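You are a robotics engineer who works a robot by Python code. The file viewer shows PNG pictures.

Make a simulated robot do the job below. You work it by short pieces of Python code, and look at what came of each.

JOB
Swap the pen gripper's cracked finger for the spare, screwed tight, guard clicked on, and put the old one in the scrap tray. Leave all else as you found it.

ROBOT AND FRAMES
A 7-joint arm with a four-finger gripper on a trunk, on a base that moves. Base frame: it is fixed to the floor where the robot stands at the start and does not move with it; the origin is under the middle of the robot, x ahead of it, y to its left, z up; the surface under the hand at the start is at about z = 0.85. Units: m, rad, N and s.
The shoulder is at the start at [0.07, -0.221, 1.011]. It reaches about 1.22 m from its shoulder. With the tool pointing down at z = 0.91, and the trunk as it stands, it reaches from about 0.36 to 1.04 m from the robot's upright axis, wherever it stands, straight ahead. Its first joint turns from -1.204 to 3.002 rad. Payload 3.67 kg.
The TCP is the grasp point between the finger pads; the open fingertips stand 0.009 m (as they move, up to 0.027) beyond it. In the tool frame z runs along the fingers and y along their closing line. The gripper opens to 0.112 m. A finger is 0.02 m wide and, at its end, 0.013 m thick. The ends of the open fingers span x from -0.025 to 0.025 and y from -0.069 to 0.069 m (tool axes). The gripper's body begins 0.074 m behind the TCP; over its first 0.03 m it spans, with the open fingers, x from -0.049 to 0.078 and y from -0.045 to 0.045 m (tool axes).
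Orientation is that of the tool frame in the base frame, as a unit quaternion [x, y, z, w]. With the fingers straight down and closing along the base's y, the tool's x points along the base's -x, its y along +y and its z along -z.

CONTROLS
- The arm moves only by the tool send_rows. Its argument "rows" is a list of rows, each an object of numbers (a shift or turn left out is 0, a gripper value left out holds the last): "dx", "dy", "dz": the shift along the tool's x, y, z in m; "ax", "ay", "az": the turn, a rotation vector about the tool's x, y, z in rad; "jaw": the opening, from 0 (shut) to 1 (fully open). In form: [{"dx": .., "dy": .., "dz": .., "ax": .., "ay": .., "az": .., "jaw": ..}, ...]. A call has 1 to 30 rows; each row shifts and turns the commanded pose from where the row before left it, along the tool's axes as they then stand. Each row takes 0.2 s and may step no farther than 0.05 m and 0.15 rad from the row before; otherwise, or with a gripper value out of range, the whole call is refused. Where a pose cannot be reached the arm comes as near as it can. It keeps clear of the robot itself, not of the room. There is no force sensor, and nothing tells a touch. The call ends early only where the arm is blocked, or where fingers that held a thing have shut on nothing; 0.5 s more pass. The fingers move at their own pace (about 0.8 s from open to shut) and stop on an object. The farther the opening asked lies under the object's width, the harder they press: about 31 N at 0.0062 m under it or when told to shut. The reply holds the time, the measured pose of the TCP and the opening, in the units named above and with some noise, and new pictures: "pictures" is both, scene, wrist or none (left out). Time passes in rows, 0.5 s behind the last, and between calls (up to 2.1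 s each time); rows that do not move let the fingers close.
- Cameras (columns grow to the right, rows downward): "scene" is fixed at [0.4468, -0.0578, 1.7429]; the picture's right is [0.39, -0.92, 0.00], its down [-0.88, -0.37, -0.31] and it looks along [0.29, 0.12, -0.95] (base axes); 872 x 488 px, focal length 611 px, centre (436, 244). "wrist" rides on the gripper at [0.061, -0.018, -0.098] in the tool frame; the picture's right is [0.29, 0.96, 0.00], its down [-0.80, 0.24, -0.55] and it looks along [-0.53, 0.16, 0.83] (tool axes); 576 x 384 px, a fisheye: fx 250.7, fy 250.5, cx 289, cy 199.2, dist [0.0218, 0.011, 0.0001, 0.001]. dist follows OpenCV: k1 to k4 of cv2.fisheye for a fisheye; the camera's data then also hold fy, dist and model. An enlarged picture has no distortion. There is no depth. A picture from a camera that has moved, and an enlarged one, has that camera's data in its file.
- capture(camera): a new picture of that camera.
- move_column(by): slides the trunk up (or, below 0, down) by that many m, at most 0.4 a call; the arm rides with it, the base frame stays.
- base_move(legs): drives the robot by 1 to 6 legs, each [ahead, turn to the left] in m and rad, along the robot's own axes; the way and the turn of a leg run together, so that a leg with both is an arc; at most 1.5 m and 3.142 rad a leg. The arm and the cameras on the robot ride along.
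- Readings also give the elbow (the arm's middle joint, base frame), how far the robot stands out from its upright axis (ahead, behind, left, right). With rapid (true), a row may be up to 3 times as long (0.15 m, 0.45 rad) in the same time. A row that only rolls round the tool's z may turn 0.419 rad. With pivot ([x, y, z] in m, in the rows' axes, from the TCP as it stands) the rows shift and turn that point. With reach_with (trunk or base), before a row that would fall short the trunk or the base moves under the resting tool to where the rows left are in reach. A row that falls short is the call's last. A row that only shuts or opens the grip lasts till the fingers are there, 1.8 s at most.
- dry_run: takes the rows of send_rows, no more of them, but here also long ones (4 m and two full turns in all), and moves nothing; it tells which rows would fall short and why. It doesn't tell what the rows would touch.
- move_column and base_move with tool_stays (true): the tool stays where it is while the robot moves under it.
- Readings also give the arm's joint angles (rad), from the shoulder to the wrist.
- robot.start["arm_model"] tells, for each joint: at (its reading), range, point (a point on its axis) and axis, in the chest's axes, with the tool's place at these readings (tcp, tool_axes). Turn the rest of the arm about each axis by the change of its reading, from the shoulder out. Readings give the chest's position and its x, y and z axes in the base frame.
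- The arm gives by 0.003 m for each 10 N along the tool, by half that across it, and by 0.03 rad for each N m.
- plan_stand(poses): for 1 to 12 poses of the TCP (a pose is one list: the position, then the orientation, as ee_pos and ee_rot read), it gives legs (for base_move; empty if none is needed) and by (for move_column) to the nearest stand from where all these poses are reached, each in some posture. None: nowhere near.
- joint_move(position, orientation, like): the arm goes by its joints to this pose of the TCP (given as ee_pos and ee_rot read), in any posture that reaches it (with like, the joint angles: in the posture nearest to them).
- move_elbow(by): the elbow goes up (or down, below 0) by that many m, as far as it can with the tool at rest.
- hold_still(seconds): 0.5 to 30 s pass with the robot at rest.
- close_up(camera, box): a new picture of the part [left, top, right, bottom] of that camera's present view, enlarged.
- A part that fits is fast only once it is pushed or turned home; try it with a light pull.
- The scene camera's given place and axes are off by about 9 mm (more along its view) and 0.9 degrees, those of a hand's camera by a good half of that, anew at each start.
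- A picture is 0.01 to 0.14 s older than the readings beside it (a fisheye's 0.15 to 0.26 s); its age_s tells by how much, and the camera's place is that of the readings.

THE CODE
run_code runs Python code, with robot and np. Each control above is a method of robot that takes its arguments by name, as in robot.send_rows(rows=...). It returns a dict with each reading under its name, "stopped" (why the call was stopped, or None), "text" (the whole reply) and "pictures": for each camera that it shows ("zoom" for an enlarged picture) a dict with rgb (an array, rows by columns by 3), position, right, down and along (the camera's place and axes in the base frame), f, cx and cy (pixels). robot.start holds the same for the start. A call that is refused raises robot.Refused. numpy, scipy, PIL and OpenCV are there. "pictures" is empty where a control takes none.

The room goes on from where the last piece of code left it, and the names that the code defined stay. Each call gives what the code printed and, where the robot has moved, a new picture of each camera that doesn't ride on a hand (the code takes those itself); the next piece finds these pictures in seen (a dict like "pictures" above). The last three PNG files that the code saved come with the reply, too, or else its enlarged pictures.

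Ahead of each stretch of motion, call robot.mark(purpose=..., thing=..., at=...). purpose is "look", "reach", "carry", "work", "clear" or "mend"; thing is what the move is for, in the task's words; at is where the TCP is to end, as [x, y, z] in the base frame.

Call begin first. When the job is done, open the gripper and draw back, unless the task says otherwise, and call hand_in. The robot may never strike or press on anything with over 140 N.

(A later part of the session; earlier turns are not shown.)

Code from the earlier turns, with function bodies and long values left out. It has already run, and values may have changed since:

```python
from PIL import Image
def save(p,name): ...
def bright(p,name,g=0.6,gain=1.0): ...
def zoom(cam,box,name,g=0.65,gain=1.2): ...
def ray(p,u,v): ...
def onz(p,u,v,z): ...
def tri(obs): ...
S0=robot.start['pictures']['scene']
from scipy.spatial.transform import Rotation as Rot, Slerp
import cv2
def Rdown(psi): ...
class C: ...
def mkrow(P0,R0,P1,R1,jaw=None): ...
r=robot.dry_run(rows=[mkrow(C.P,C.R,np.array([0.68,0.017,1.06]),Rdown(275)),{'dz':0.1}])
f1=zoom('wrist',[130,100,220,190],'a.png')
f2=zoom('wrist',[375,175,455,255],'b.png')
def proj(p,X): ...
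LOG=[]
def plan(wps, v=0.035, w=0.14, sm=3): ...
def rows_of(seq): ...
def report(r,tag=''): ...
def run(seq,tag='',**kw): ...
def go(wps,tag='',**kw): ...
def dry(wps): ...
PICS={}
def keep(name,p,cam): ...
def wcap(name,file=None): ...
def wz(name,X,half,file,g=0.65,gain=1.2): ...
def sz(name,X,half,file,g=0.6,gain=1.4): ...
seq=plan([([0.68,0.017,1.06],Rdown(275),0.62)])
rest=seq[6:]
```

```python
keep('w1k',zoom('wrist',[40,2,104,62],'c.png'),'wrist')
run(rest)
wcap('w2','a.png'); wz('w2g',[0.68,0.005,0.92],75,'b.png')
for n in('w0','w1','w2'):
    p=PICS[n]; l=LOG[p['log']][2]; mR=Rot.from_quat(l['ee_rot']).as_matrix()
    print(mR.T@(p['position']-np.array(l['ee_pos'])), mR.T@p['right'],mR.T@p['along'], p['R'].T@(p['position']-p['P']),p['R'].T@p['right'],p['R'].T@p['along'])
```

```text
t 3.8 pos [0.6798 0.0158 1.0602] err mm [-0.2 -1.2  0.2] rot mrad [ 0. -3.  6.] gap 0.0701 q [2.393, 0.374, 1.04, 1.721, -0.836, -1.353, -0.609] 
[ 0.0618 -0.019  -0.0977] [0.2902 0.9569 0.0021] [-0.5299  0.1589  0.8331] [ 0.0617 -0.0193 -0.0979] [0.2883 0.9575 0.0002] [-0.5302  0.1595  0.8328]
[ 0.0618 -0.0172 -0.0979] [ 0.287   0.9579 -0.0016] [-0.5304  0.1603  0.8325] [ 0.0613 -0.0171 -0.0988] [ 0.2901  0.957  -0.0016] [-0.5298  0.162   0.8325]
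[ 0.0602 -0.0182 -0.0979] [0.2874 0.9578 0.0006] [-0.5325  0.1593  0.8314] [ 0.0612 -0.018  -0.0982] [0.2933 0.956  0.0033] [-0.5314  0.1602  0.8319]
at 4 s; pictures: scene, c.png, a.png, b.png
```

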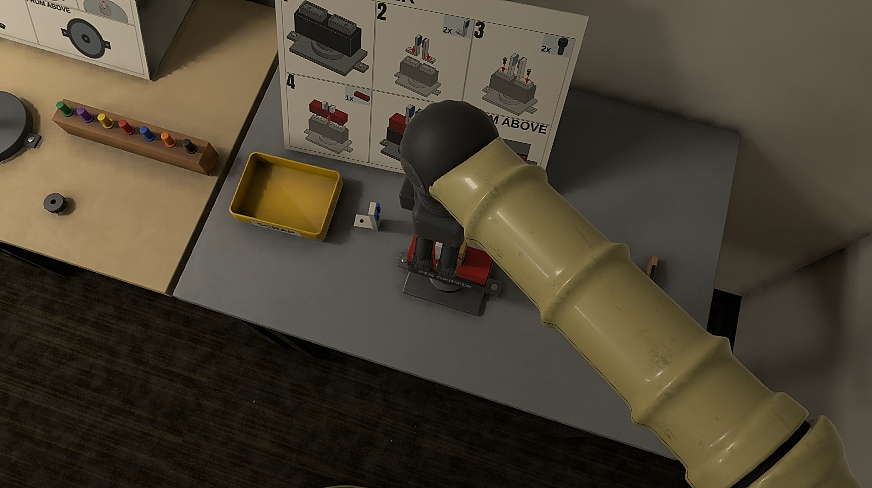

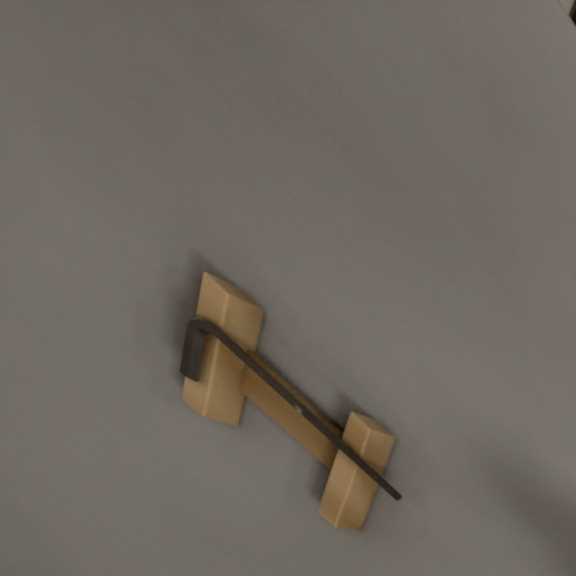

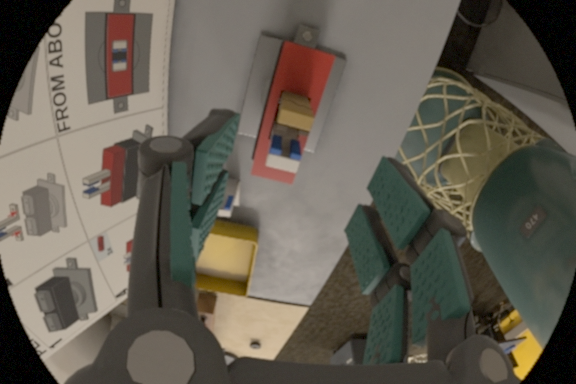

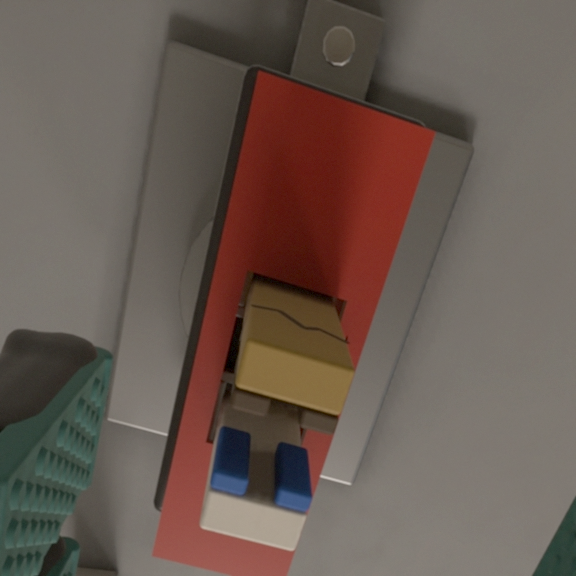

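```python
from scipy.optimize import least_squares
# nominal mount
def orth(M):
    U,_,V=np.linalg.svd(M); return U@V
def camR(p): return orth(np.column_stack([p['right'],p['down'],p['along']]))
T0=np.array([0.0612,-0.0181,-0.0980])
_r=np.array([0.2882,0.9575,0.0003]);_a=np.array([-0.5309,0.1595,0.8323]); RC0=orth(np.column_stack([_r,np.cross(_a,_r),_a]))
def stop_pose(p):
    l=LOG[p['log']][2]; mR=Rot.from_quat(l['ee_rot']).as_matrix(); mP=np.array(l['ee_pos'])
    R2=camR(p)@RC0.T; R=Rot.from_matrix([mR,R2]).mean().as_matrix()
    P2=p['position']-R2@T0
    return (mP+P2)/2,R
PAR={}; PRI={}
def par(n,v,s=None):
    PAR[n]=np.atleast_1d(np.array(v,float))
    if s is not None: PRI[n]=(PAR[n].copy(),np.array(s,float))
par('wt',[0,0,0],.004);par('wr',[0,0,0],.007);par('st',[0,0,0],.009);par('sr',[0,0,0],.012)
def rv(a): return cv2.Rodrigues(np.array(a,float))[0]
def toolpose(name,q=None):
    q=q or PAR; p=PICS[name]
    if 'sp' not in p: p['sp']=stop_pose(p)
    P,R=p['sp']; d=q.get('stop%d'%p['log'],np.zeros(6))
    return P+d[:3],rv(d[3:])@R
def cal(name,q=None,tool=False):
    q=q or PAR; p=PICS[name]; o={k:p[k] for k in('f','cx','cy','fy','dist','model') if k in p}
    if p['cam']=='scene':
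        if 'cR' not in p: p['cR']=camR(p)
        R=rv(q['sr'])@p['cR']; pos=p['position']+q['st']
    else:
        P,Rt=(np.zeros(3),np.eye(3)) if tool else toolpose(name,q)
        R=Rt@rv(q['wr'])@RC0; pos=P+Rt@(T0+q['wt'])
    o.update(position=pos,right=R[:,0],down=R[:,1],along=R[:,2]); return o
OBS=[]
def ob(name,fn,u,v,s=1.5,tool=False,tag=''):
    p=PICS[name]
    if p['cam']=='wrist' and not tool and 'stop%d'%p['log'] not in PAR: par('stop%d'%p['log'],np.zeros(6),[.0004]*3+[.0012]*3)
    OBS.append((name,fn,np.array([u,v],float),s,tool,tag))
def solve(free=None,show=3.0):
    names=list(free or PAR); x0=np.concatenate([PAR[n] for n in names]); idx=np.cumsum([0]+[len(PAR[n]) for n in names])
    def un(x):
        q=dict(PAR); q.update({n:x[idx[i]:idx[i+1]] for i,n in enumerate(names)}); return q
    def f(x):
        q=un(x); cs={}; res=[]
        for name,fn,uv,s,tool,tag in OBS:
            if (name,tool) not in cs: cs[name,tool]=cal(name,q,tool)
            res.append((proj(cs[name,tool],fn(q))[0]-uv)/s)
        for n in names:
            if n in PRI: res.append((q[n]-PRI[n][0])/PRI[n][1])
        return np.concatenate(res)
    s=least_squares(f,x0,x_scale=1e-3,loss='soft_l1',f_scale=2.0); PAR.update(un(s.x))
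    cov=np.linalg.pinv(s.jac.T@s.jac); sd=np.sqrt(np.diag(cov)); C.sd={n:sd[idx[i]:idx[i+1]] for i,n in enumerate(names)}
    r=s.fun[:2*len(OBS)].reshape(-1,2)
    print('rms',np.sqrt((r**2).mean()))
    for o,e in zip(OBS,r):
        if np.linalg.norm(e)>show: print('  big',o[0],o[5],o[2],e*o[3])
def pp(*ns):
    for n in ns: print(n,PAR[n],'+-',C.sd.get(n))
def fx(q,a,b,z):
    c=q['fix']; cs,sn=np.cos(c[2]),np.sin(c[2]); return np.array([c[0]+a*cs-b*sn,c[1]+a*sn+b*cs,z])
par('fix',[0.68,0.017,0.088]);par('guard',[.018,.055,.95]);par('plate',[.045,.058,.856]);par('bolt',[.068,.86]);par('win',[.011,.02])
SG={'FL':(-1,1),'BL':(1,1),'BR':(1,-1),'FR':(-1,-1)}
def corner(k,c): return lambda q: fx(q,SG[c][0]*q[k][0],SG[c][1]*q[k][1],q[k][2] if len(q[k])>2 else q['guard'][2])
def bolt(s): return lambda q: fx(q,0,s*q['bolt'][0],q['bolt'][1])
D={'s1':dict(guard=dict(FL=(205,150),BL=(250,29),BR=(649,149),FR=(612,278)),plate=dict(FL=(180,343),FR=(563,460)),win=dict(FL=(341,171),FR=(489,214),BR=(514,134))),
'wa':dict(guard=dict(FL=(252,332),BL=(243,409)),plate=dict(FL=(306,170),BL=(294,351))),
'w1g':dict(guard=dict(FR=(155,159),BR=(89,255),FL=(459,464)),plate=dict(FR=(339,93),FL=(558,353)),win=dict(FR=(254,288))),
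'w2g':dict(guard=dict(BR=(258,70),FR=(434,131),BL=(153,555)),plate=dict(BR=(170,42),FR=(473,149),BL=(109,420),FL=(351,484)),win=dict(BR=(248,271),FR=(347,301),BL=(207,441)))}
for n,d in D.items():
    for k,cs in d.items():
        for c,uv in cs.items(): ob(n,corner(k,c),*uv,tag=k+c)
for n,s,uv in [('s1',1,(189,177)),('s1',-1,(651,319)),('wa',1,(326,272)),('w1g',1,(502,448)),('w2g',-1,(339,46))]: ob(n,bolt(s),*uv,tag='bolt')
# spare: origin hole, u toward foot end, v across
par('sp',[0.705,0.175,1.85]); par('tab',[0.85]); par('fd',[.010,.027,.009,.006,.07,.018,.009])  # end, heel, halfw, thick, height, upright outer, upright halfw
def spt(q,u,v,h):
    c=q['sp']; cs,sn=np.cos(c[2]),np.sin(c[2]); return np.array([c[0]+u*cs-v*sn,c[1]+u*sn+v*cs,q['tab'][0]+h])
def floc(q,k):
    e,hl,w,t,H,uo,w2=q['fd']
    return dict(oF=(e,w,t),oB=(e,-w,t),hole=(0,0,t),iF=(-hl,w,t),iFb=(-hl,w,0),oFb=(e,w,0),oBb=(e,-w,0),iB=(-hl,-w,t),iBb=(-hl,-w,0),toF=(-uo,w2,H),toB=(-uo,-w2,H),tiF=(-hl,w2,H),tiB=(-hl,-w2,H))[k]
def spf(k): return lambda q: spt(q,*floc(q,k))
for n,d in {'sp6':dict(oF=(262,335),oB=(289,209),hole=(346,281),iF=(523,372),iFb=(529,390),oFb=(267,352),toF=(419,208),toB=(446,75),tiF=(481,215),tiB=(505,82)),
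 'w1s':dict(oF=(403,321),oB=(345,383),hole=(333,324),iF=(253,211),iFb=(258,195),oFb=(405,304),toF=(241,399),toB=(176,469),tiF=(203,372),tiB=(138,442)),
 'wa':dict(oF=(505,352),oB=(503,386),hole=(483,369),toF=(438,423),toB=(436,456))}.items():
    for k,uv in d.items(): ob(n,spf(k),*uv,tag='sp'+k)
par('pad',[.025,.005,.056,.009],[.0005,.0005,.0004,.0005])
for n,sy,l in (('f1',-1,[(365,135),(360,372),(354,468)]),('f2',1,[(346,77),(209,267),(147,350),(41,499)])):
    for (i,sx),uv in zip([(0,1),(1,1),(1,-1),(0,-1)],l):
        ob(n,(lambda i,sx,sy:lambda q:np.array([sx*q['pad'][i],sy*q['pad'][2],q['pad'][3]]))(i,sx,sy),*uv,s=3,tool=True,tag='pad')
solve(); pp(*PAR)
```

```text
rms 0.6482885878340303
wt [-0.0043 -0.0039  0.0124] +- [0.0005 0.0003 0.0008]
wr [ 0.0006 -0.0024  0.0071] +- [0.0016 0.0022 0.0018]
st [ 0.0028 -0.009   0.018 ] +- [0.0022 0.002  0.0031]
sr [-0.001  -0.0029  0.0116] +- [0.0021 0.0027 0.0028]
fix [0.6876 0.0117 0.1024] +- [0.0004 0.0005 0.0026]
guard [0.0187 0.0571 0.9525] +- [0.0002 0.0003 0.0011]
plate [0.0489 0.0592 0.8542] +- [0.0003 0.0003 0.0017]
bolt [0.0722 0.8556] +- [0.0004 0.0019]
win [0.0118 0.0207] +- [0.0002 0.0002]
stop0 [ 0.0002  0.      0.0001 -0.0002 -0.0004  0.0005] +- [0.0004 0.0004 0.0004 0.0011 0.0011 0.0012]
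stop1 [-0.0002 -0.0001 -0.0001  0.0001  0.0002 -0.    ] +- [0.0003 0.0003 0.0004 0.001  0.0011 0.0011]
stop2 [-0.      0.0001 -0.0001 -0.0002 -0.     -0.0006] +- [0.0004 0.0004 0.0004 0.0011 0.0011 0.0012]
sp [0.7107 0.1711 1.8278] +- [0.0008 0.0008 0.0046]
tab [0.8506] +- [0.0023]
fd [0.0105 0.0277 0.0099 0.0075 0.0707 0.0193 0.0098] +- [0.0002 0.0003 0.0001 0.0004 0.0008 0.0003 0.0001]
pad [0.0249 0.0049 0.056  0.0089] +- [0.0002 0.0001 0.0004 0.0005]
at 4 s; pictures: none, as the robot has not moved
```

```python
def onplane(p,u,v,ax,val):
    o,d=ray(p,u,v); return o+d*(val-o[ax])/d[ax]
print(onplane(cal('w2g',tool=True),112,351,0,.025), 0.0701/2)
print(onplane(cal('w1g',tool=True),401,390,0,.025),onplane(cal('w1g',tool=True),390,528,0,.005), 0.0947/2)
keep('f3',zoom('wrist',[195,100,275,180],'a.png'),'wrist'); keep('f4',zoom('wrist',[335,150,425,240],'b.png'),'wrist')
```

```text
[ 0.025  -0.0353  0.0229] 0.03505
[ 0.025  -0.0475  0.0161] [ 0.005  -0.0474  0.0176] 0.04735
at 4 s; pictures: a.png, b.png
```

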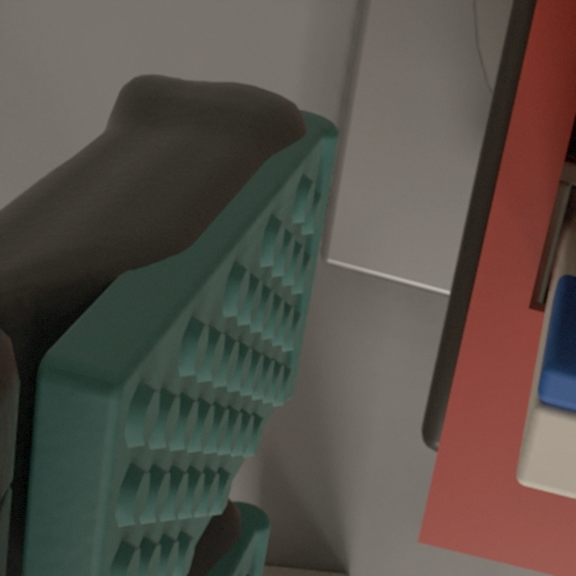

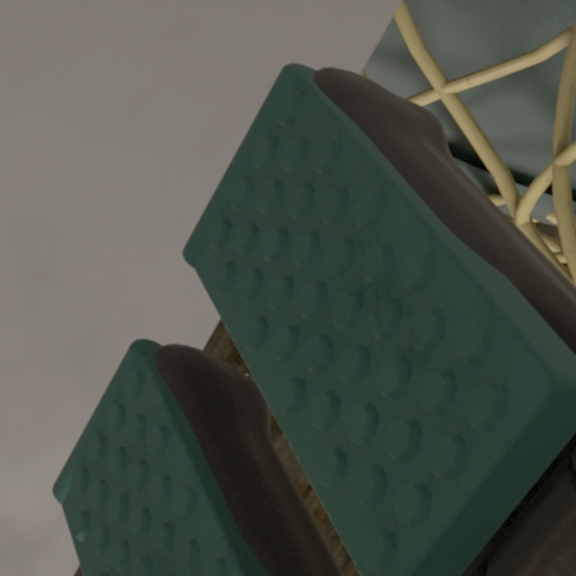

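```python
PSI=270+np.degrees(PAR['fix'][2]); G=fx(PAR,0,0,0.958)
robot.mark(purpose='reach',thing='guard',at=G.tolist())
go([(G+[0,0,0.06],Rdown(PSI),0.55),(G,None,0.48,0.02)])
wz('w3g',fx(PAR,0,-0.02,0.95),95,'a.png'); wcap('w3','b.png')
def overlay(name,pts,file,lines=(),tool=False,g=0.65,gain=1.2,sc=1):
    p=PICS[name]; a=(np.clip((np.asarray(p['rgb'])/255*gain)**g,0,1)*255).astype('uint8')
    a=np.ascontiguousarray(cv2.resize(a,None,fx=sc,fy=sc,interpolation=cv2.INTER_CUBIC)); c=cal(name,tool=tool)
    for X in pts:
        u=(proj(c,X)[0]+.5)*sc-.5; cv2.circle(a,tuple((u*16).astype(int)),40,(0,255,255),1,cv2.LINE_AA,4)
    for L in lines:
        u=(proj(c,np.array(L))+.5)*sc-.5; cv2.polylines(a,[(u*16).astype(np.int32)],False,(0,255,255),1,cv2.LINE_AA,4)
    Image.fromarray(a).save(file)
print({c:proj(cal('w3g'),corner('guard',c)(PAR))[0].round(0) for c in SG})
```

```text
t 5.8 pos [0.688  0.0114 0.9578] err mm [ 0.4 -0.3 -0.2] rot mrad [-0.  3. -2.] gap 0.0531 q [2.309, 0.365, 0.967, 1.791, -0.922, -1.21, -0.585] 
{'FL': array([277., 666.]), 'BL': array([108., 635.]), 'BR': array([275.,  15.]), 'FR': array([558., 114.])}
at 6 s; pictures: scene, a.png, b.png
```

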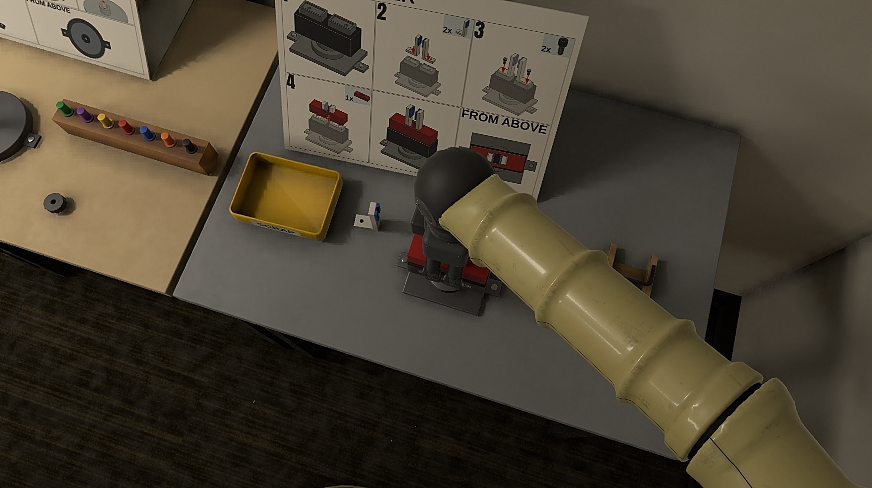

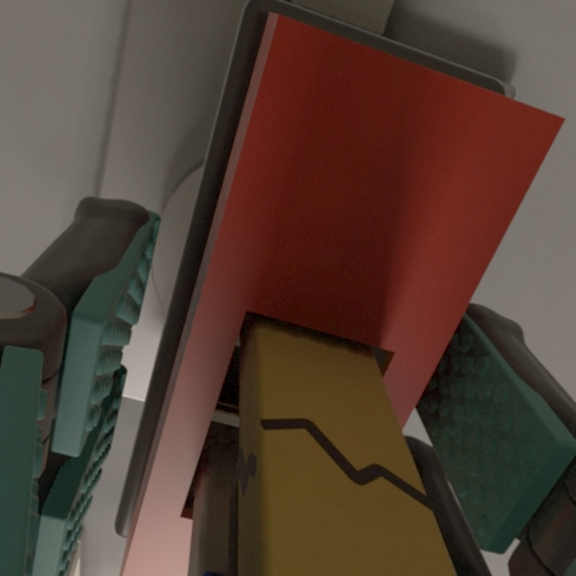

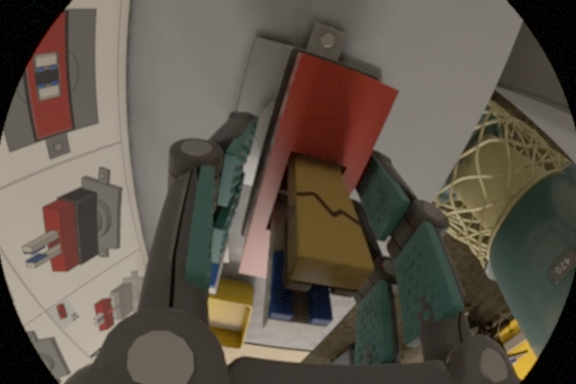

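```python
for k,c,uv in [('guard','BR',(279,14)),('guard','FR',(565,119)),('win','BR',(247,311)),('win','FR',(395,352)),('win','BL',(180,516))]: ob('w3g',corner(k,c),*uv,tag=k+c)
ob('w3',bolt(-1),327.5,40,s=.8); ob('w3',corner('guard','BL'),240,274,s=.8)
def grip(j,tag='grip'):
    r=robot.send_rows(rows=[{'jaw':float(j)}]); C.jaw=j; report(r,tag); return r
grip(0.0)
wz('w4g',fx(PAR,0,-0.02,0.95),95,'a.png')
robot.mark(purpose='work',thing='guard',at=(G+[0,0,0.03]).tolist())
go([(G+[0,0,0.012],None,None,0.004),(G+[0,0,0.03],None,None,0.01)],sm=2)
keep('w5g',zoom('wrist',[215,48,405,238],'b.png'),'wrist'); wcap('w5','c.png')
```

```text
grip t 6.6 pos [0.6879 0.0118 0.9576] err mm [ 0.3  0.1 -0.4] rot mrad [-0.  6. -2.] gap 0.0384 q [2.309, 0.367, 0.965, 1.792, -0.918, -1.21, -0.585] 
 t 8.1 pos [0.6885 0.0116 0.9887] err mm [ 0.9 -0.1  0.7] rot mrad [ 1.  4. -2.] gap 0.0384 q [2.332, 0.372, 0.99, 1.772, -0.895, -1.255, -0.599]
at 8 s; pictures: scene, a.png, b.png, c.png
```

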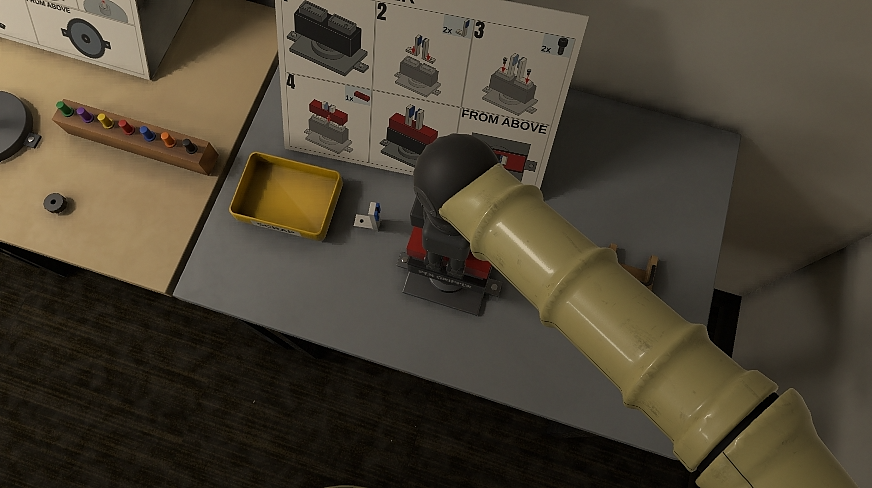

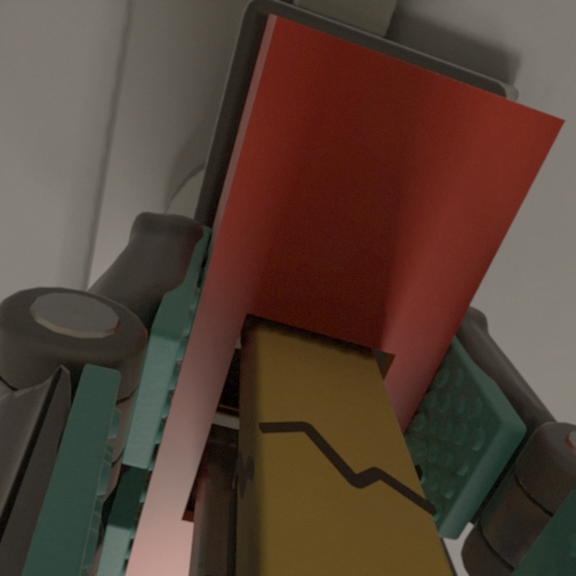

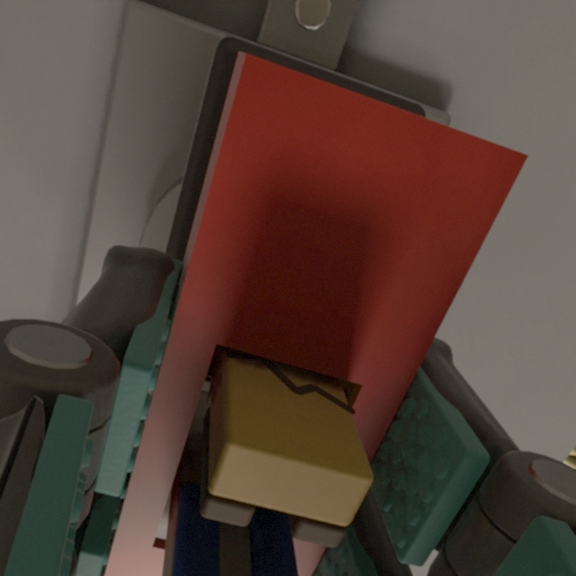

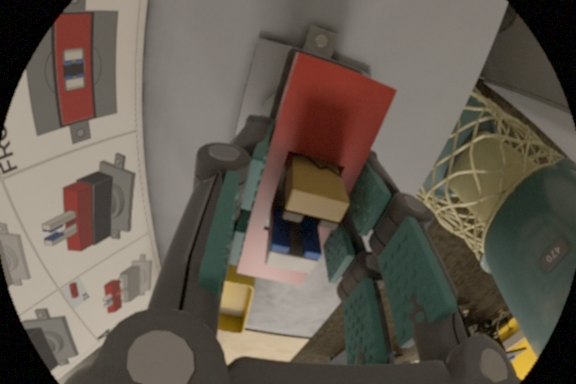

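```python
par('gb',[0.9265])
def gbc(c): return lambda q: fx(q,SG[c][0]*q['guard'][0],SG[c][1]*q['guard'][1],q['gb'][0])
for n,c,uv in [('s1','FL',(208,186)),('s1','FR',(604,305)),('wa','FL',(264,294)),('w1g','FR',(206,158)),('w1g','FL',(476,441))]: ob(n,gbc(c),*uv,tag='gb'+c)
ob('w5g',bolt(-1),313,9)
solve(); pp('wt','wr','fix','guard','gb','tab','plate')
PARK=np.array([0.62,-0.16,0.0])
robot.mark(purpose='carry',thing='guard',at=[0.62,-0.16,0.882])
go([(G+[0,0,0.105],None,None,0.02),(G+[-0.005,-0.01,0.11],None,None),(PARK+[0,0.02,1.03],None,None)])
wcap('w6','a.png'); wz('w6k',[0.77,-0.24,0.875],55,'b.png'); sz('s2',fx(PAR,0,0,0.945),30,'c.png')
```

```text
rms 0.6814369607078602
wt [-0.0042 -0.0039  0.0124] +- [0.0004 0.0003 0.0008]
wr [ 0.0009 -0.003   0.0073] +- [0.0014 0.0018 0.0017]
fix [0.6873 0.0116 0.1004] +- [0.0003 0.0004 0.0023]
guard [0.0188 0.057  0.9531] +- [0.0001 0.0002 0.0008]
gb [0.9241] +- [0.0011]
tab [0.8508] +- [0.002]
plate [0.0488 0.0591 0.8551] +- [0.0002 0.0003 0.0013]
 t 10.9 pos [ 0.62   -0.1403  1.0302] err mm [ 0.  -0.3  0.2] rot mrad [ 1.  1. -2.] gap 0.0379 q [2.487, 0.682, 0.939, 1.991, -0.934, -1.358, -0.66]
at 11 s; pictures: scene, a.png, b.png, c.png
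```

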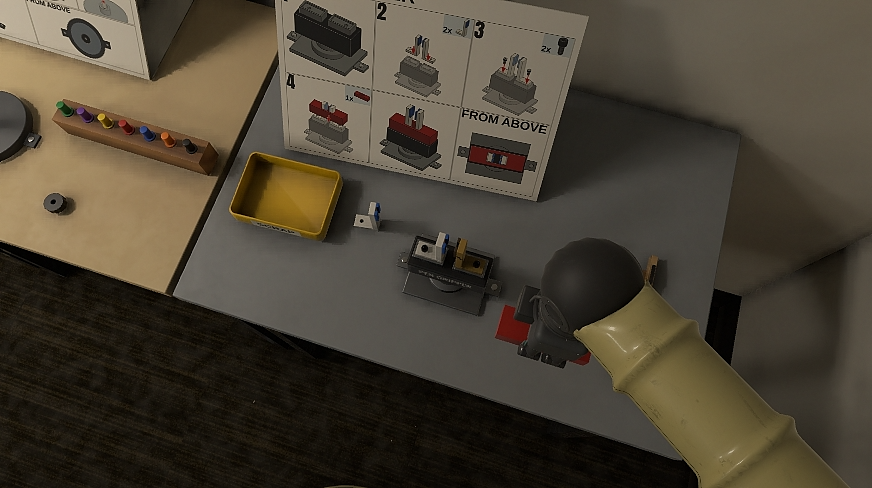

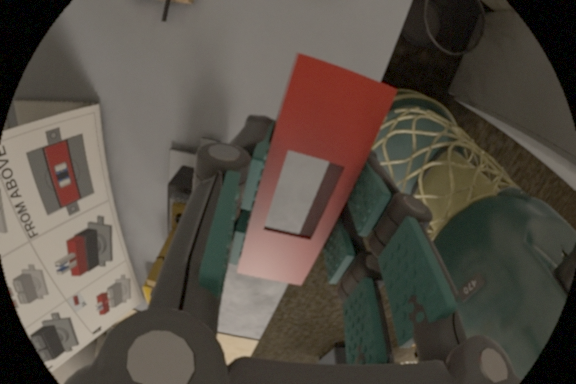

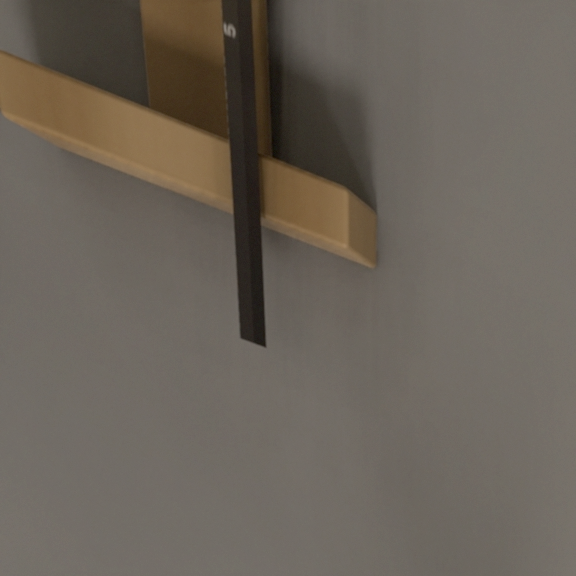

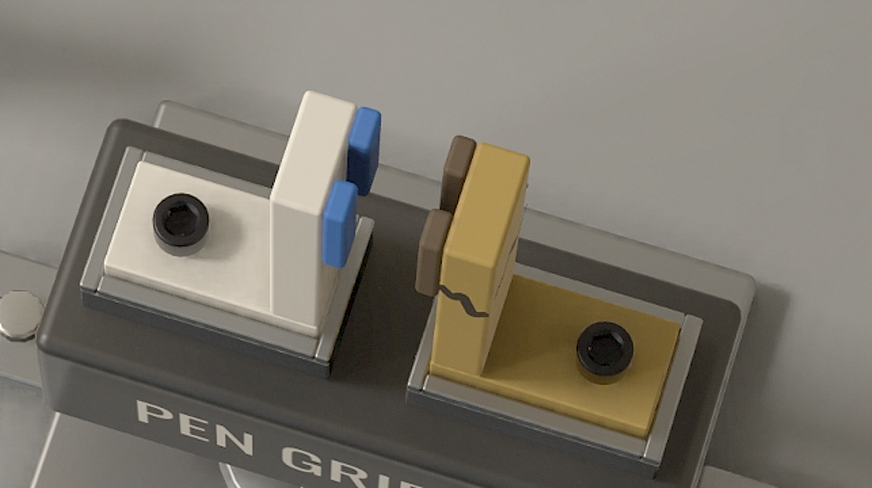

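```python
sz('s2r',fx(PAR,0,-0.039,0.95),9,'a.png',0.5,2.5); sz('s2l',fx(PAR,0,0.039,0.95),9,'b.png',0.5,2.5)
keep('w6g',zoom('wrist',[215,48,405,238],'x.png'),'wrist')
go([(PARK+[0,0,0.90],None,None),(PARK+[0,0,0.8845],None,None,0.006)])
keep('w7g',zoom('wrist',[215,48,405,238],'c.png'),'wrist')
import os
for f in 'abc': Image.open(f+'.png').save(f+'.png')
```

```text
t 13.2 pos [ 0.6214 -0.1603  0.8845] err mm [ 1.4 -0.3  0. ] rot mrad [ 1.  4. -2.] gap 0.0379 q [2.351, 0.705, 0.822, 2.098, -1.131, -1.162, -0.595]
at 13 s; pictures: scene, a.png, b.png, c.png
```

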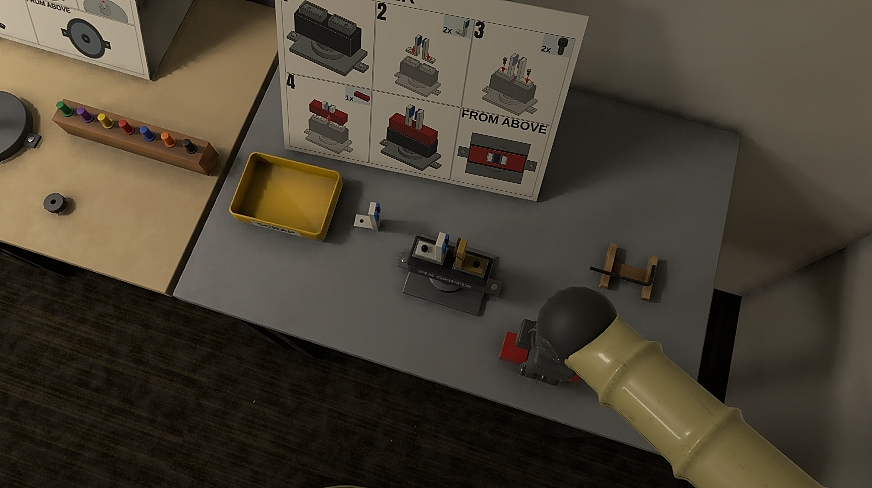

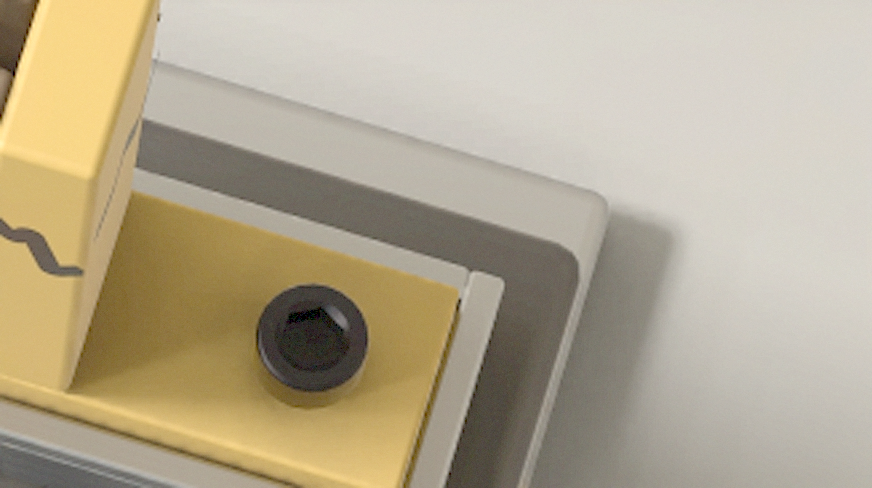

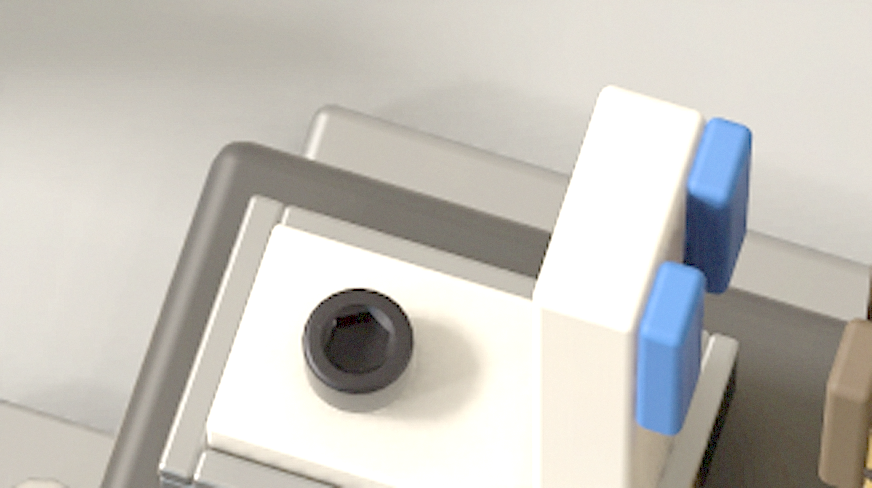

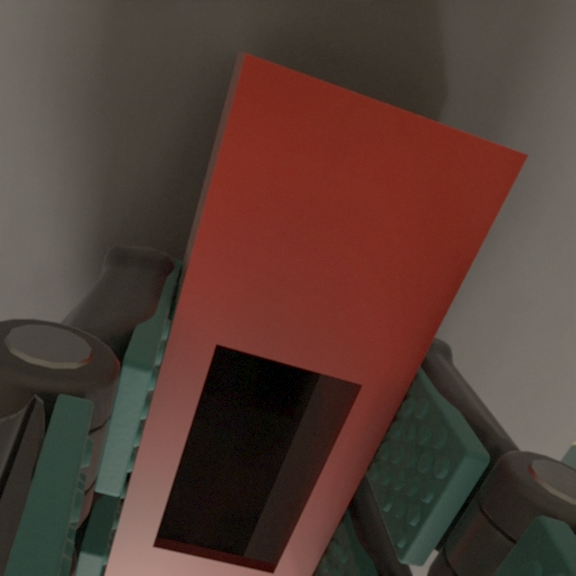

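```python
par('rest',[0.78,-0.23,0.1]); par('rd',[.032,.026,.036,.87])
def rp(q,a,b,z):
    c=q['rest']; cs,sn=np.cos(c[2]),np.sin(c[2]); return np.array([c[0]+a*cs-b*sn,c[1]+a*sn+b*cs,z])
def rail(side,c,top):
    def f(q):
        hl,bi,bo,zt=q['rd']; a=SG[c][0]*hl
        b={('L',1):bo,('L',-1):bi,('R',1):-bi,('R',-1):-bo}[side,SG[c][1]]
        return rp(q,a,b,zt if top else q['tab'][0])
    return f
for n,l in {'k1':[('L','FL',1,272,349),('L','FR',1,317,359),('L','BL',1,341,57),('L','BR',1,383,67),('L','FL',0,255,363),('L','FR',0,298,376),('R','FL',1,562,436),('R','FR',1,608,447),('R','BL',1,628,141),('R','BR',1,669,152),('R','FL',0,542,449),('R','FR',0,586,462)],
 'w6k':[('L','FR',1,347,188),('L','FL',1,349,248),('L','FR',0,376,212),('L','FL',0,376,268),('L','BL',1,2,114)],
 'w1k':[('R','FR',1,204,271),('R','FL',1,229,290),('R','FL',0,264,310),('R','BR',1,183,399),('R','BL',1,206,417),('R','BL',0,238,424),('L','FR',1,351,411),('L','FL',1,372,428),('L','FL',0,395,437),('L','BR',1,320,512),('L','BL',1,337,527),('L','BL',0,360,529)]}.items():
    for s,c,t,u,v in l: ob(n,rail(s,c,t),u,v,s=2,tag='rail'+s+c+str(t))
par('key',[0.76,-0.26,1.7]); par('kd',[.085,.03,.04])
def kp(q,l,s,h):
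    c=q['key']; e1=np.array([np.cos(c[2]),np.sin(c[2]),0]); e2=np.array([e1[1],-e1[0],0]); return np.array([c[0],c[1],q['rd'][3]+.0025+h])+l*e1+s*e2
for n,uv in [('k1',(197,229)),('w6k',(253,342)),('w1k',(399,497))]: ob(n,lambda q:kp(q,q['kd'][0],0,0),*uv,s=2,tag='tip')
for n,uv in [('k1',(640,213)),('w1k',(190,376))]: ob(n,lambda q:kp(q,0,q['kd'][1],0),*uv,s=2,tag='short')
for n,uv in [('k1',(410,289)),('w6k',(230,30)),('w1k',(298,408))]: ob(n,lambda q:kp(q,q['kd'][2],0,.0025),*uv,s=2,tag='label')
# fingers on the fixture
par('seat',[.039,.935])  # hole b, foot bottom z
par('sh',[.008])
def ff(side,k):
    def f(q):
        u,v,h=floc(q,k); return fx(q,-v,side*(q['seat'][0]+u),q['seat'][1]+h)
    return f
for n,side,d in [('s2',1,dict(oF=(105,271),oB=(140,160),iF=(320,329),toF=(270,198),toB=(307,90),tiF=(321,212),tiB=(358,103))),
 ('s2',-1,dict(oF=(649,427),oB=(680,321),iF=(429,367),toF=(492,267),toB=(530,154),tiF=(441,254),tiB=(478,141))),
 ('w2g',-1,dict(toF=(355,370),toB=(246,341),tiF=(339,416),tiB=(235,388))),('w2g',1,dict(toF=(295,550),toB=(200,528))),
 ('w1g',-1,dict(toF=(166,324),toB=(123,376),tiF=(196,352),tiB=(153,403))),('w5g',-1,dict(toF=(374,480),toB=(224,446),tiF=(347,528),tiB=(208,497)))]:
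    for k,uv in d.items(): ob(n,ff(side,k),*uv,s=2,tag='f%d'%side+k)
def shead(side): return lambda q: fx(q,0,side*q['seat'][0],q['seat'][1]+q['fd'][3]+q['sh'][0])
ob('s2',shead(1),181,220.5,s=1,tag='shL'); ob('s2',shead(-1),605,348.5,s=1,tag='shR')
solve(); pp('wt','wr','st','sr','fix','tab','rest','rd','key','kd','seat','sh','fd','sp')
print(shead(-1)(PAR))
def topview(name,X,half,file=None,n=500,g=0.5,gain=3.0,img=None):
    c=cal(name); t=np.linspace(half,-half,n); gx,gy=np.meshgrid(t,t,indexing='ij')
    P=np.stack([X[0]+gx,X[1]+gy,np.full_like(gx,X[2])],-1).reshape(-1,3); uv=proj(c,P).reshape(n,n,2).astype('float32')
    a=cv2.remap(np.asarray(PICS[name]['rgb'] if img is None else img).astype('float32'),uv[...,0],uv[...,1],cv2.INTER_CUBIC)
    o=(np.clip(np.clip(a/255*gain,0,1)**g,0,1)*255).astype('uint8')
    if file: Image.fromarray(o).save(file)
    return o
Image.fromarray(np.hstack([topview('s2l',shead(1)(PAR),.008,gain=4),topview('s2r',shead(-1)(PAR),.008,gain=4)])).save('a.png')
sz('s3g',[0.62,-0.13,0.865],28,'b.png')
sz('k2',kp(PAR,PAR['kd'][0],0,0),8,'c.png',0.5,3)
```

```text
rms 0.7078331449384113
  big s1 guardFL [205. 150.] [-1.1633  5.4609]
  big wa guardFL [252. 332.] [-4.7569  0.0711]
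wt [-0.0039 -0.0039  0.012 ] +- [0.0004 0.0003 0.0008]
wr [ 0.001  -0.0033  0.0075] +- [0.0012 0.0014 0.0016]
st [ 0.0029 -0.0093  0.0218] +- [0.0015 0.0012 0.0019]
sr [ 0.0001 -0.001   0.0062] +- [0.0012 0.0018 0.0019]
fix [0.6873 0.0114 0.0987] +- [0.0003 0.0004 0.0021]
tab [0.8474] +- [0.0013]
rest [ 0.7977 -0.2429  0.0983] +- [0.0008 0.0008 0.003 ]
rd [0.035  0.0274 0.037  0.862 ] +- [0.0002 0.0002 0.0002 0.0013]
key [ 0.7861 -0.277   1.6666] +- [0.001 0.001 0.009]
kd [0.0924 0.0332 0.0449] +- [0.0006 0.0008 0.0006]
seat [0.0382 0.9343] +- [0.0001 0.001 ]
sh [0.0052] +- [0.0006]
fd [0.0106 0.028  0.01   0.0075 0.0715 0.0196 0.0099] +- [0.0002 0.0001 0.0001 0.0004 0.0005 0.0002 0.0001]
sp [0.7123 0.1721 1.8219] +- [0.0005 0.0006 0.0041]
[ 0.691  -0.0266  0.9469]
at 13 s; pictures: a.png, b.png, c.png
```

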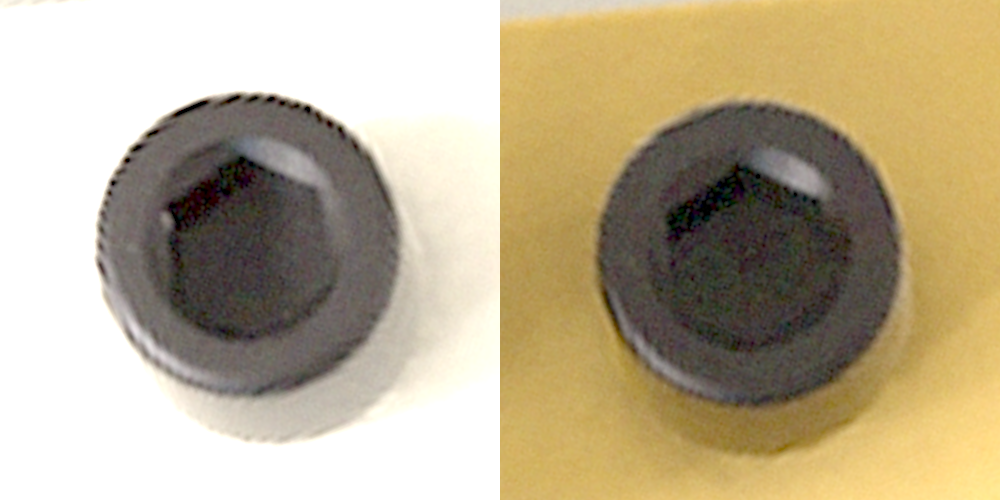

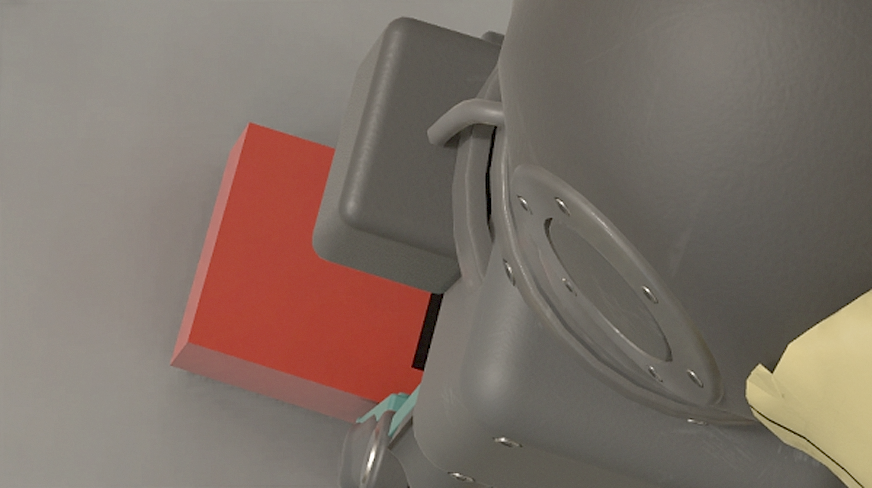

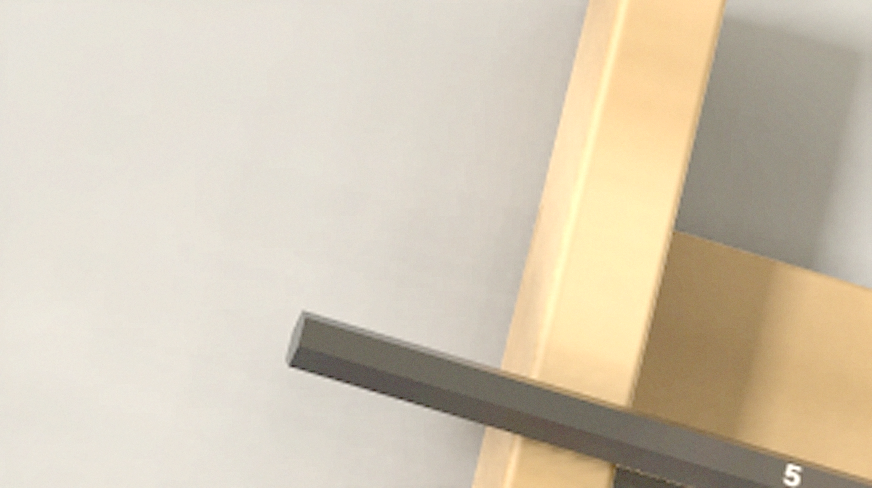

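```python
robot.mark(purpose='carry',thing='guard',at=[0.62,-0.16,0.881])
go([(PARK+[0,0,0.881],None,None,0.002)],sm=1)
keep('w8g',zoom('wrist',[215,48,405,238],'a.png'),'wrist'); sz('s4g',[0.62,-0.13,0.865],28,'b.png')
print(stop_pose(PICS['w7g'])[0],stop_pose(PICS['w8g'])[0])
def shift(n1,n2,box):
    a=cv2.cvtColor(np.asarray(PICS[n1]['rgb']).astype('uint8'),cv2.COLOR_RGB2GRAY).astype('float32'); b=cv2.cvtColor(np.asarray(PICS[n2]['rgb']).astype('uint8'),cv2.COLOR_RGB2GRAY).astype('float32')
    l,t,r_,bt=box; W=np.array([[1,0,l],[0,1,t]],'float32')
    cc,W=cv2.findTransformECC(a[t:bt,l:r_],b,W,cv2.MOTION_TRANSLATION,(3,200,1e-6),None,5); return round(cc,3),W[:,2]-[l,t]
print(shift('s3g','s4g',(150,100,300,400)),shift('s3g','s4g',(320,10,480,280)))
c=cal('s4g'); X=np.array([0.6,-0.1,0.88]); print(proj(c,X-[0,0,.0035])-proj(c,X))
def keyaxes():
    a=PAR['key'][2]; e1=np.array([np.cos(a),np.sin(a),0]); return e1,np.array([e1[1],-e1[0],0])
Z=np.array([0,0,1.])
def keygrasp(t=45,lc=.027,d=.008):
    e1,e2=keyaxes(); t=np.radians(t); z=-np.cos(t)*Z+np.sin(t)*e1; x=np.cos(t)*e1+np.sin(t)*Z; R=np.column_stack([x,np.cross(z,x),z])
    return kp(PAR,lc,0,-d)-R@np.array([-.025,0,.0257]),R
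KP,KR=keygrasp(); print(KP,KR)
tipT=KR.T@(kp(PAR,PAR['kd'][0],0,0)-KP); print(tipT)
IR=KR@rv([0,0,np.pi]); IP=shead(-1)(PAR)-IR@tipT; print(IP)
print(dry([([0.62,-0.16,0.95],None),([0.70,-0.23,0.98],rv([0.39,0.04,0])@Rdown(185)),(KP+[0,0,.06],KR),(KP,KR)]))
for P,R in ((KP,KR),(IP,IR)): print(robot.plan_stand(poses=[list(P)+list(Rot.from_matrix(R).as_quat())])['text'])
for uv in ((715,488),(741,296)): print(onz(cal('s1')|{'f':611,'cx':436,'cy':244},*uv,0))
```

```text
t 13.8 pos [ 0.6216 -0.1599  0.8828] err mm [1.6 0.1 1.8] rot mrad [-0.  3. -2.] gap 0.0379 q [2.349, 0.703, 0.819, 2.098, -1.133, -1.157, -0.593] 
[ 0.6207 -0.1604  0.8846] [ 0.6214 -0.1605  0.882 ]
(0.997, array([-1.1014,  1.8945])) (0.999, array([-2.3987,  1.8506]))
[[-2.0303  3.0071]]
[ 0.7836 -0.2507  0.8924] [[-0.0676  0.9954 -0.0676]
 [ 0.7039  0.0956  0.7039]
 [ 0.7071  0.     -0.7071]]
[0.0269 0.     0.0663]
[ 0.6937 -0.0543  1.0128]
every row is in reach
legs: []
by: 0.0
legs: []
by: 0.0
[ 0.6384 -0.8025  0.    ]
[ 1.1839 -0.7355  0.    ]
at 14 s; pictures: scene, a.png, b.png
```

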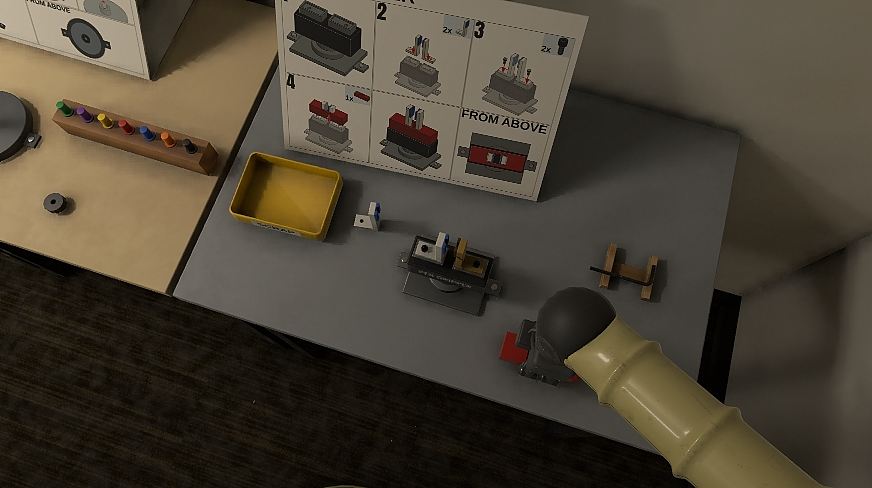

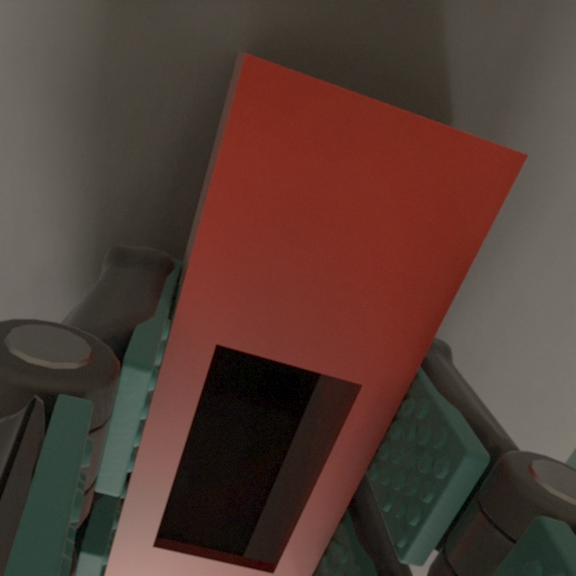

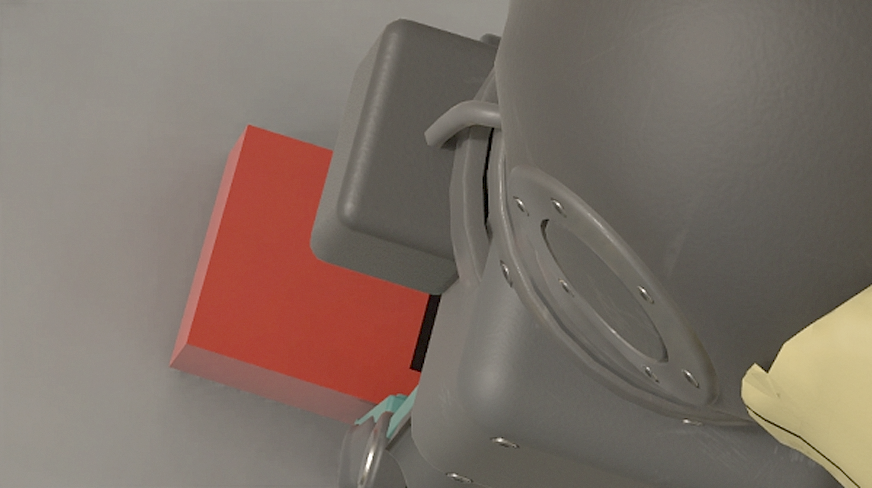

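```python
GPARK=np.array([0.62,-0.16,0.8824])
robot.mark(purpose='clear',thing='guard',at=[0.62,-0.16,0.93])
seq=[(GPARK,C.R,0.36),(GPARK,C.R,0.47),(GPARK+[0,0,.002],C.R,0.47),(GPARK+[0,0,.012],C.R,0.47),(GPARK+[0,0,.03],C.R,0.47),(GPARK+[0,0,.048],C.R,0.47)]
run(seq)
keep('w9g',zoom('wrist',[215,48,405,238],'c.png'),'wrist')
robot.mark(purpose='reach',thing='hex key',at=KP.tolist())
go([([0.72,-0.22,0.97],rv([0.39,0.04,0])@Rdown(185),0.4)])
wcap('w10','a.png'); wz('w10k',kp(PAR,.04,.01,0),72,'b.png',0.55,1.6)
```

```text
t 15.8 pos [ 0.6216 -0.1601  0.9295] err mm [ 1.6 -0.1 -0.9] rot mrad [ 1.  4. -2.] gap 0.0518 q [2.4, 0.712, 0.853, 2.075, -1.068, -1.225, -0.623] 
 t 19.8 pos [ 0.7198 -0.22    0.9714] err mm [-0.2  0.   1.4] rot mrad [-1.  3.  1.] gap 0.0462 q [2.457, 0.757, 0.661, 1.787, -0.632, -1.094, 0.424]
at 20 s; pictures: scene, c.png, a.png, b.png
```

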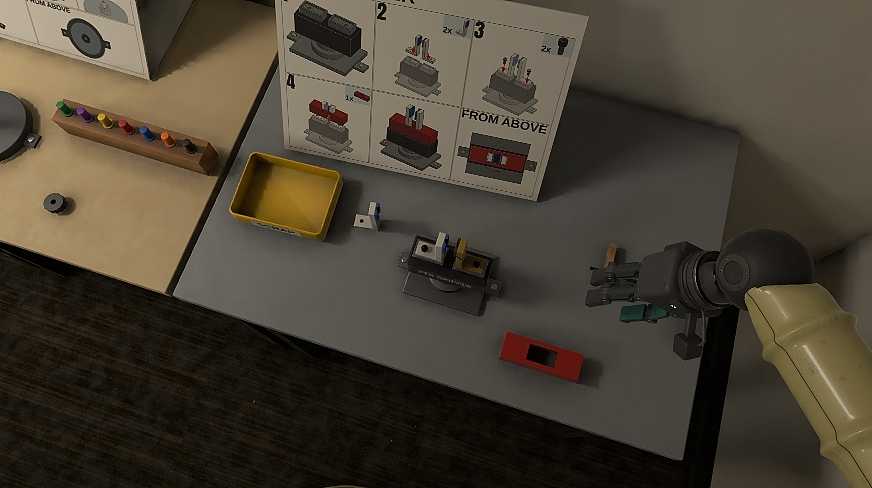

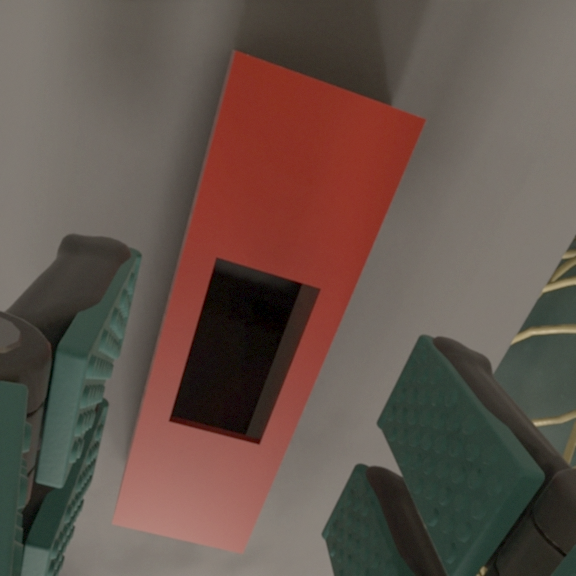

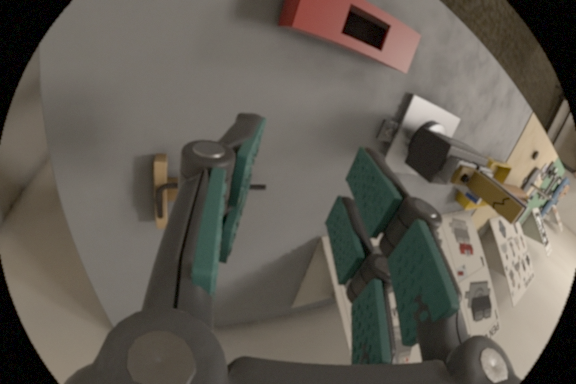

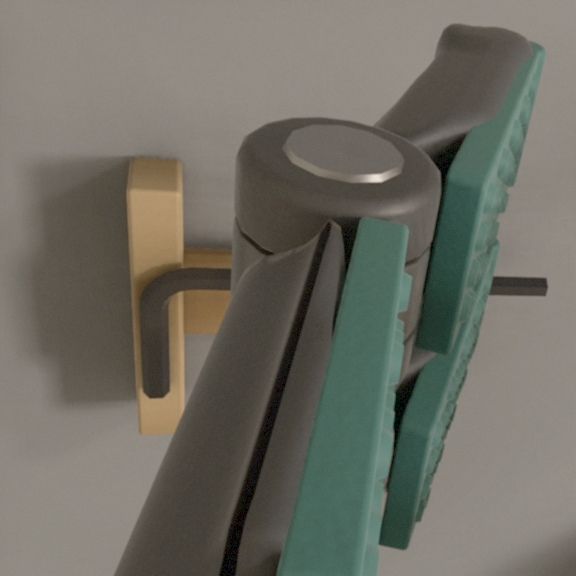

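```python
keep('w10f',zoom('wrist',[400,120,530,230],'a.png',0.6,1.4),'wrist')
for s,c,t,u,v in [('R','FR',1,127,191),('R','FL',1,181,194),('R','FR',0,130,156),('R','FL',0,181,159),('R','BR',1,138,434),('R','BL',1,184,434)]: ob('w10k',rail(s,c,t),u,v,s=2,tag='rail'+s+c+str(t))
ob('w10k',lambda q:kp(q,q['kd'][0],0,0),546,287,s=1.5,tag='tip'); ob('w10k',lambda q:kp(q,0,q['kd'][1],0),156,392,s=2,tag='short')
solve(); pp('wt','wr','tab','rest','rd','key','kd')
KP,KR=keygrasp(); print(KP)
robot.mark(purpose='reach',thing='hex key',at=KP.tolist())
go([(KP-KR[:,2]*0.045+[0,0,0.005],KR,0.27)])
wcap('w11','b.png'); wz('w11k',kp(PAR,.04,.01,0),80,'c.png',0.55,1.6)
```

```text
rms 0.7074848636780471
  big s1 guardFL [205. 150.] [-1.2124  5.4207]
  big wa guardFL [252. 332.] [-4.6271 -0.0244]
wt [-0.0039 -0.0038  0.0119] +- [0.0004 0.0002 0.0007]
wr [ 0.002  -0.0038  0.0077] +- [0.0011 0.0014 0.0016]
tab [0.8492] +- [0.0009]
rest [ 0.7971 -0.2421  0.0982] +- [0.0006 0.0005 0.0026]
rd [0.0348 0.0273 0.0369 0.8641] +- [0.0001 0.0001 0.0001 0.0009]
key [ 0.7853 -0.2761  1.6644] +- [0.0009 0.0007 0.0085]
kd [0.0923 0.0333 0.0448] +- [0.0005 0.0007 0.0005]
[ 0.7828 -0.2497  0.8945]
 t 23.2 pos [ 0.7855 -0.2824  0.9319] err mm [-0.3 -1.   0.6] rot mrad [-1. -1. -2.] gap 0.0297 q [2.372, 0.726, 0.429, 1.553, -0.049, -1.096, 1.407]
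at 23 s; pictures: scene, a.png, b.png, c.png
```

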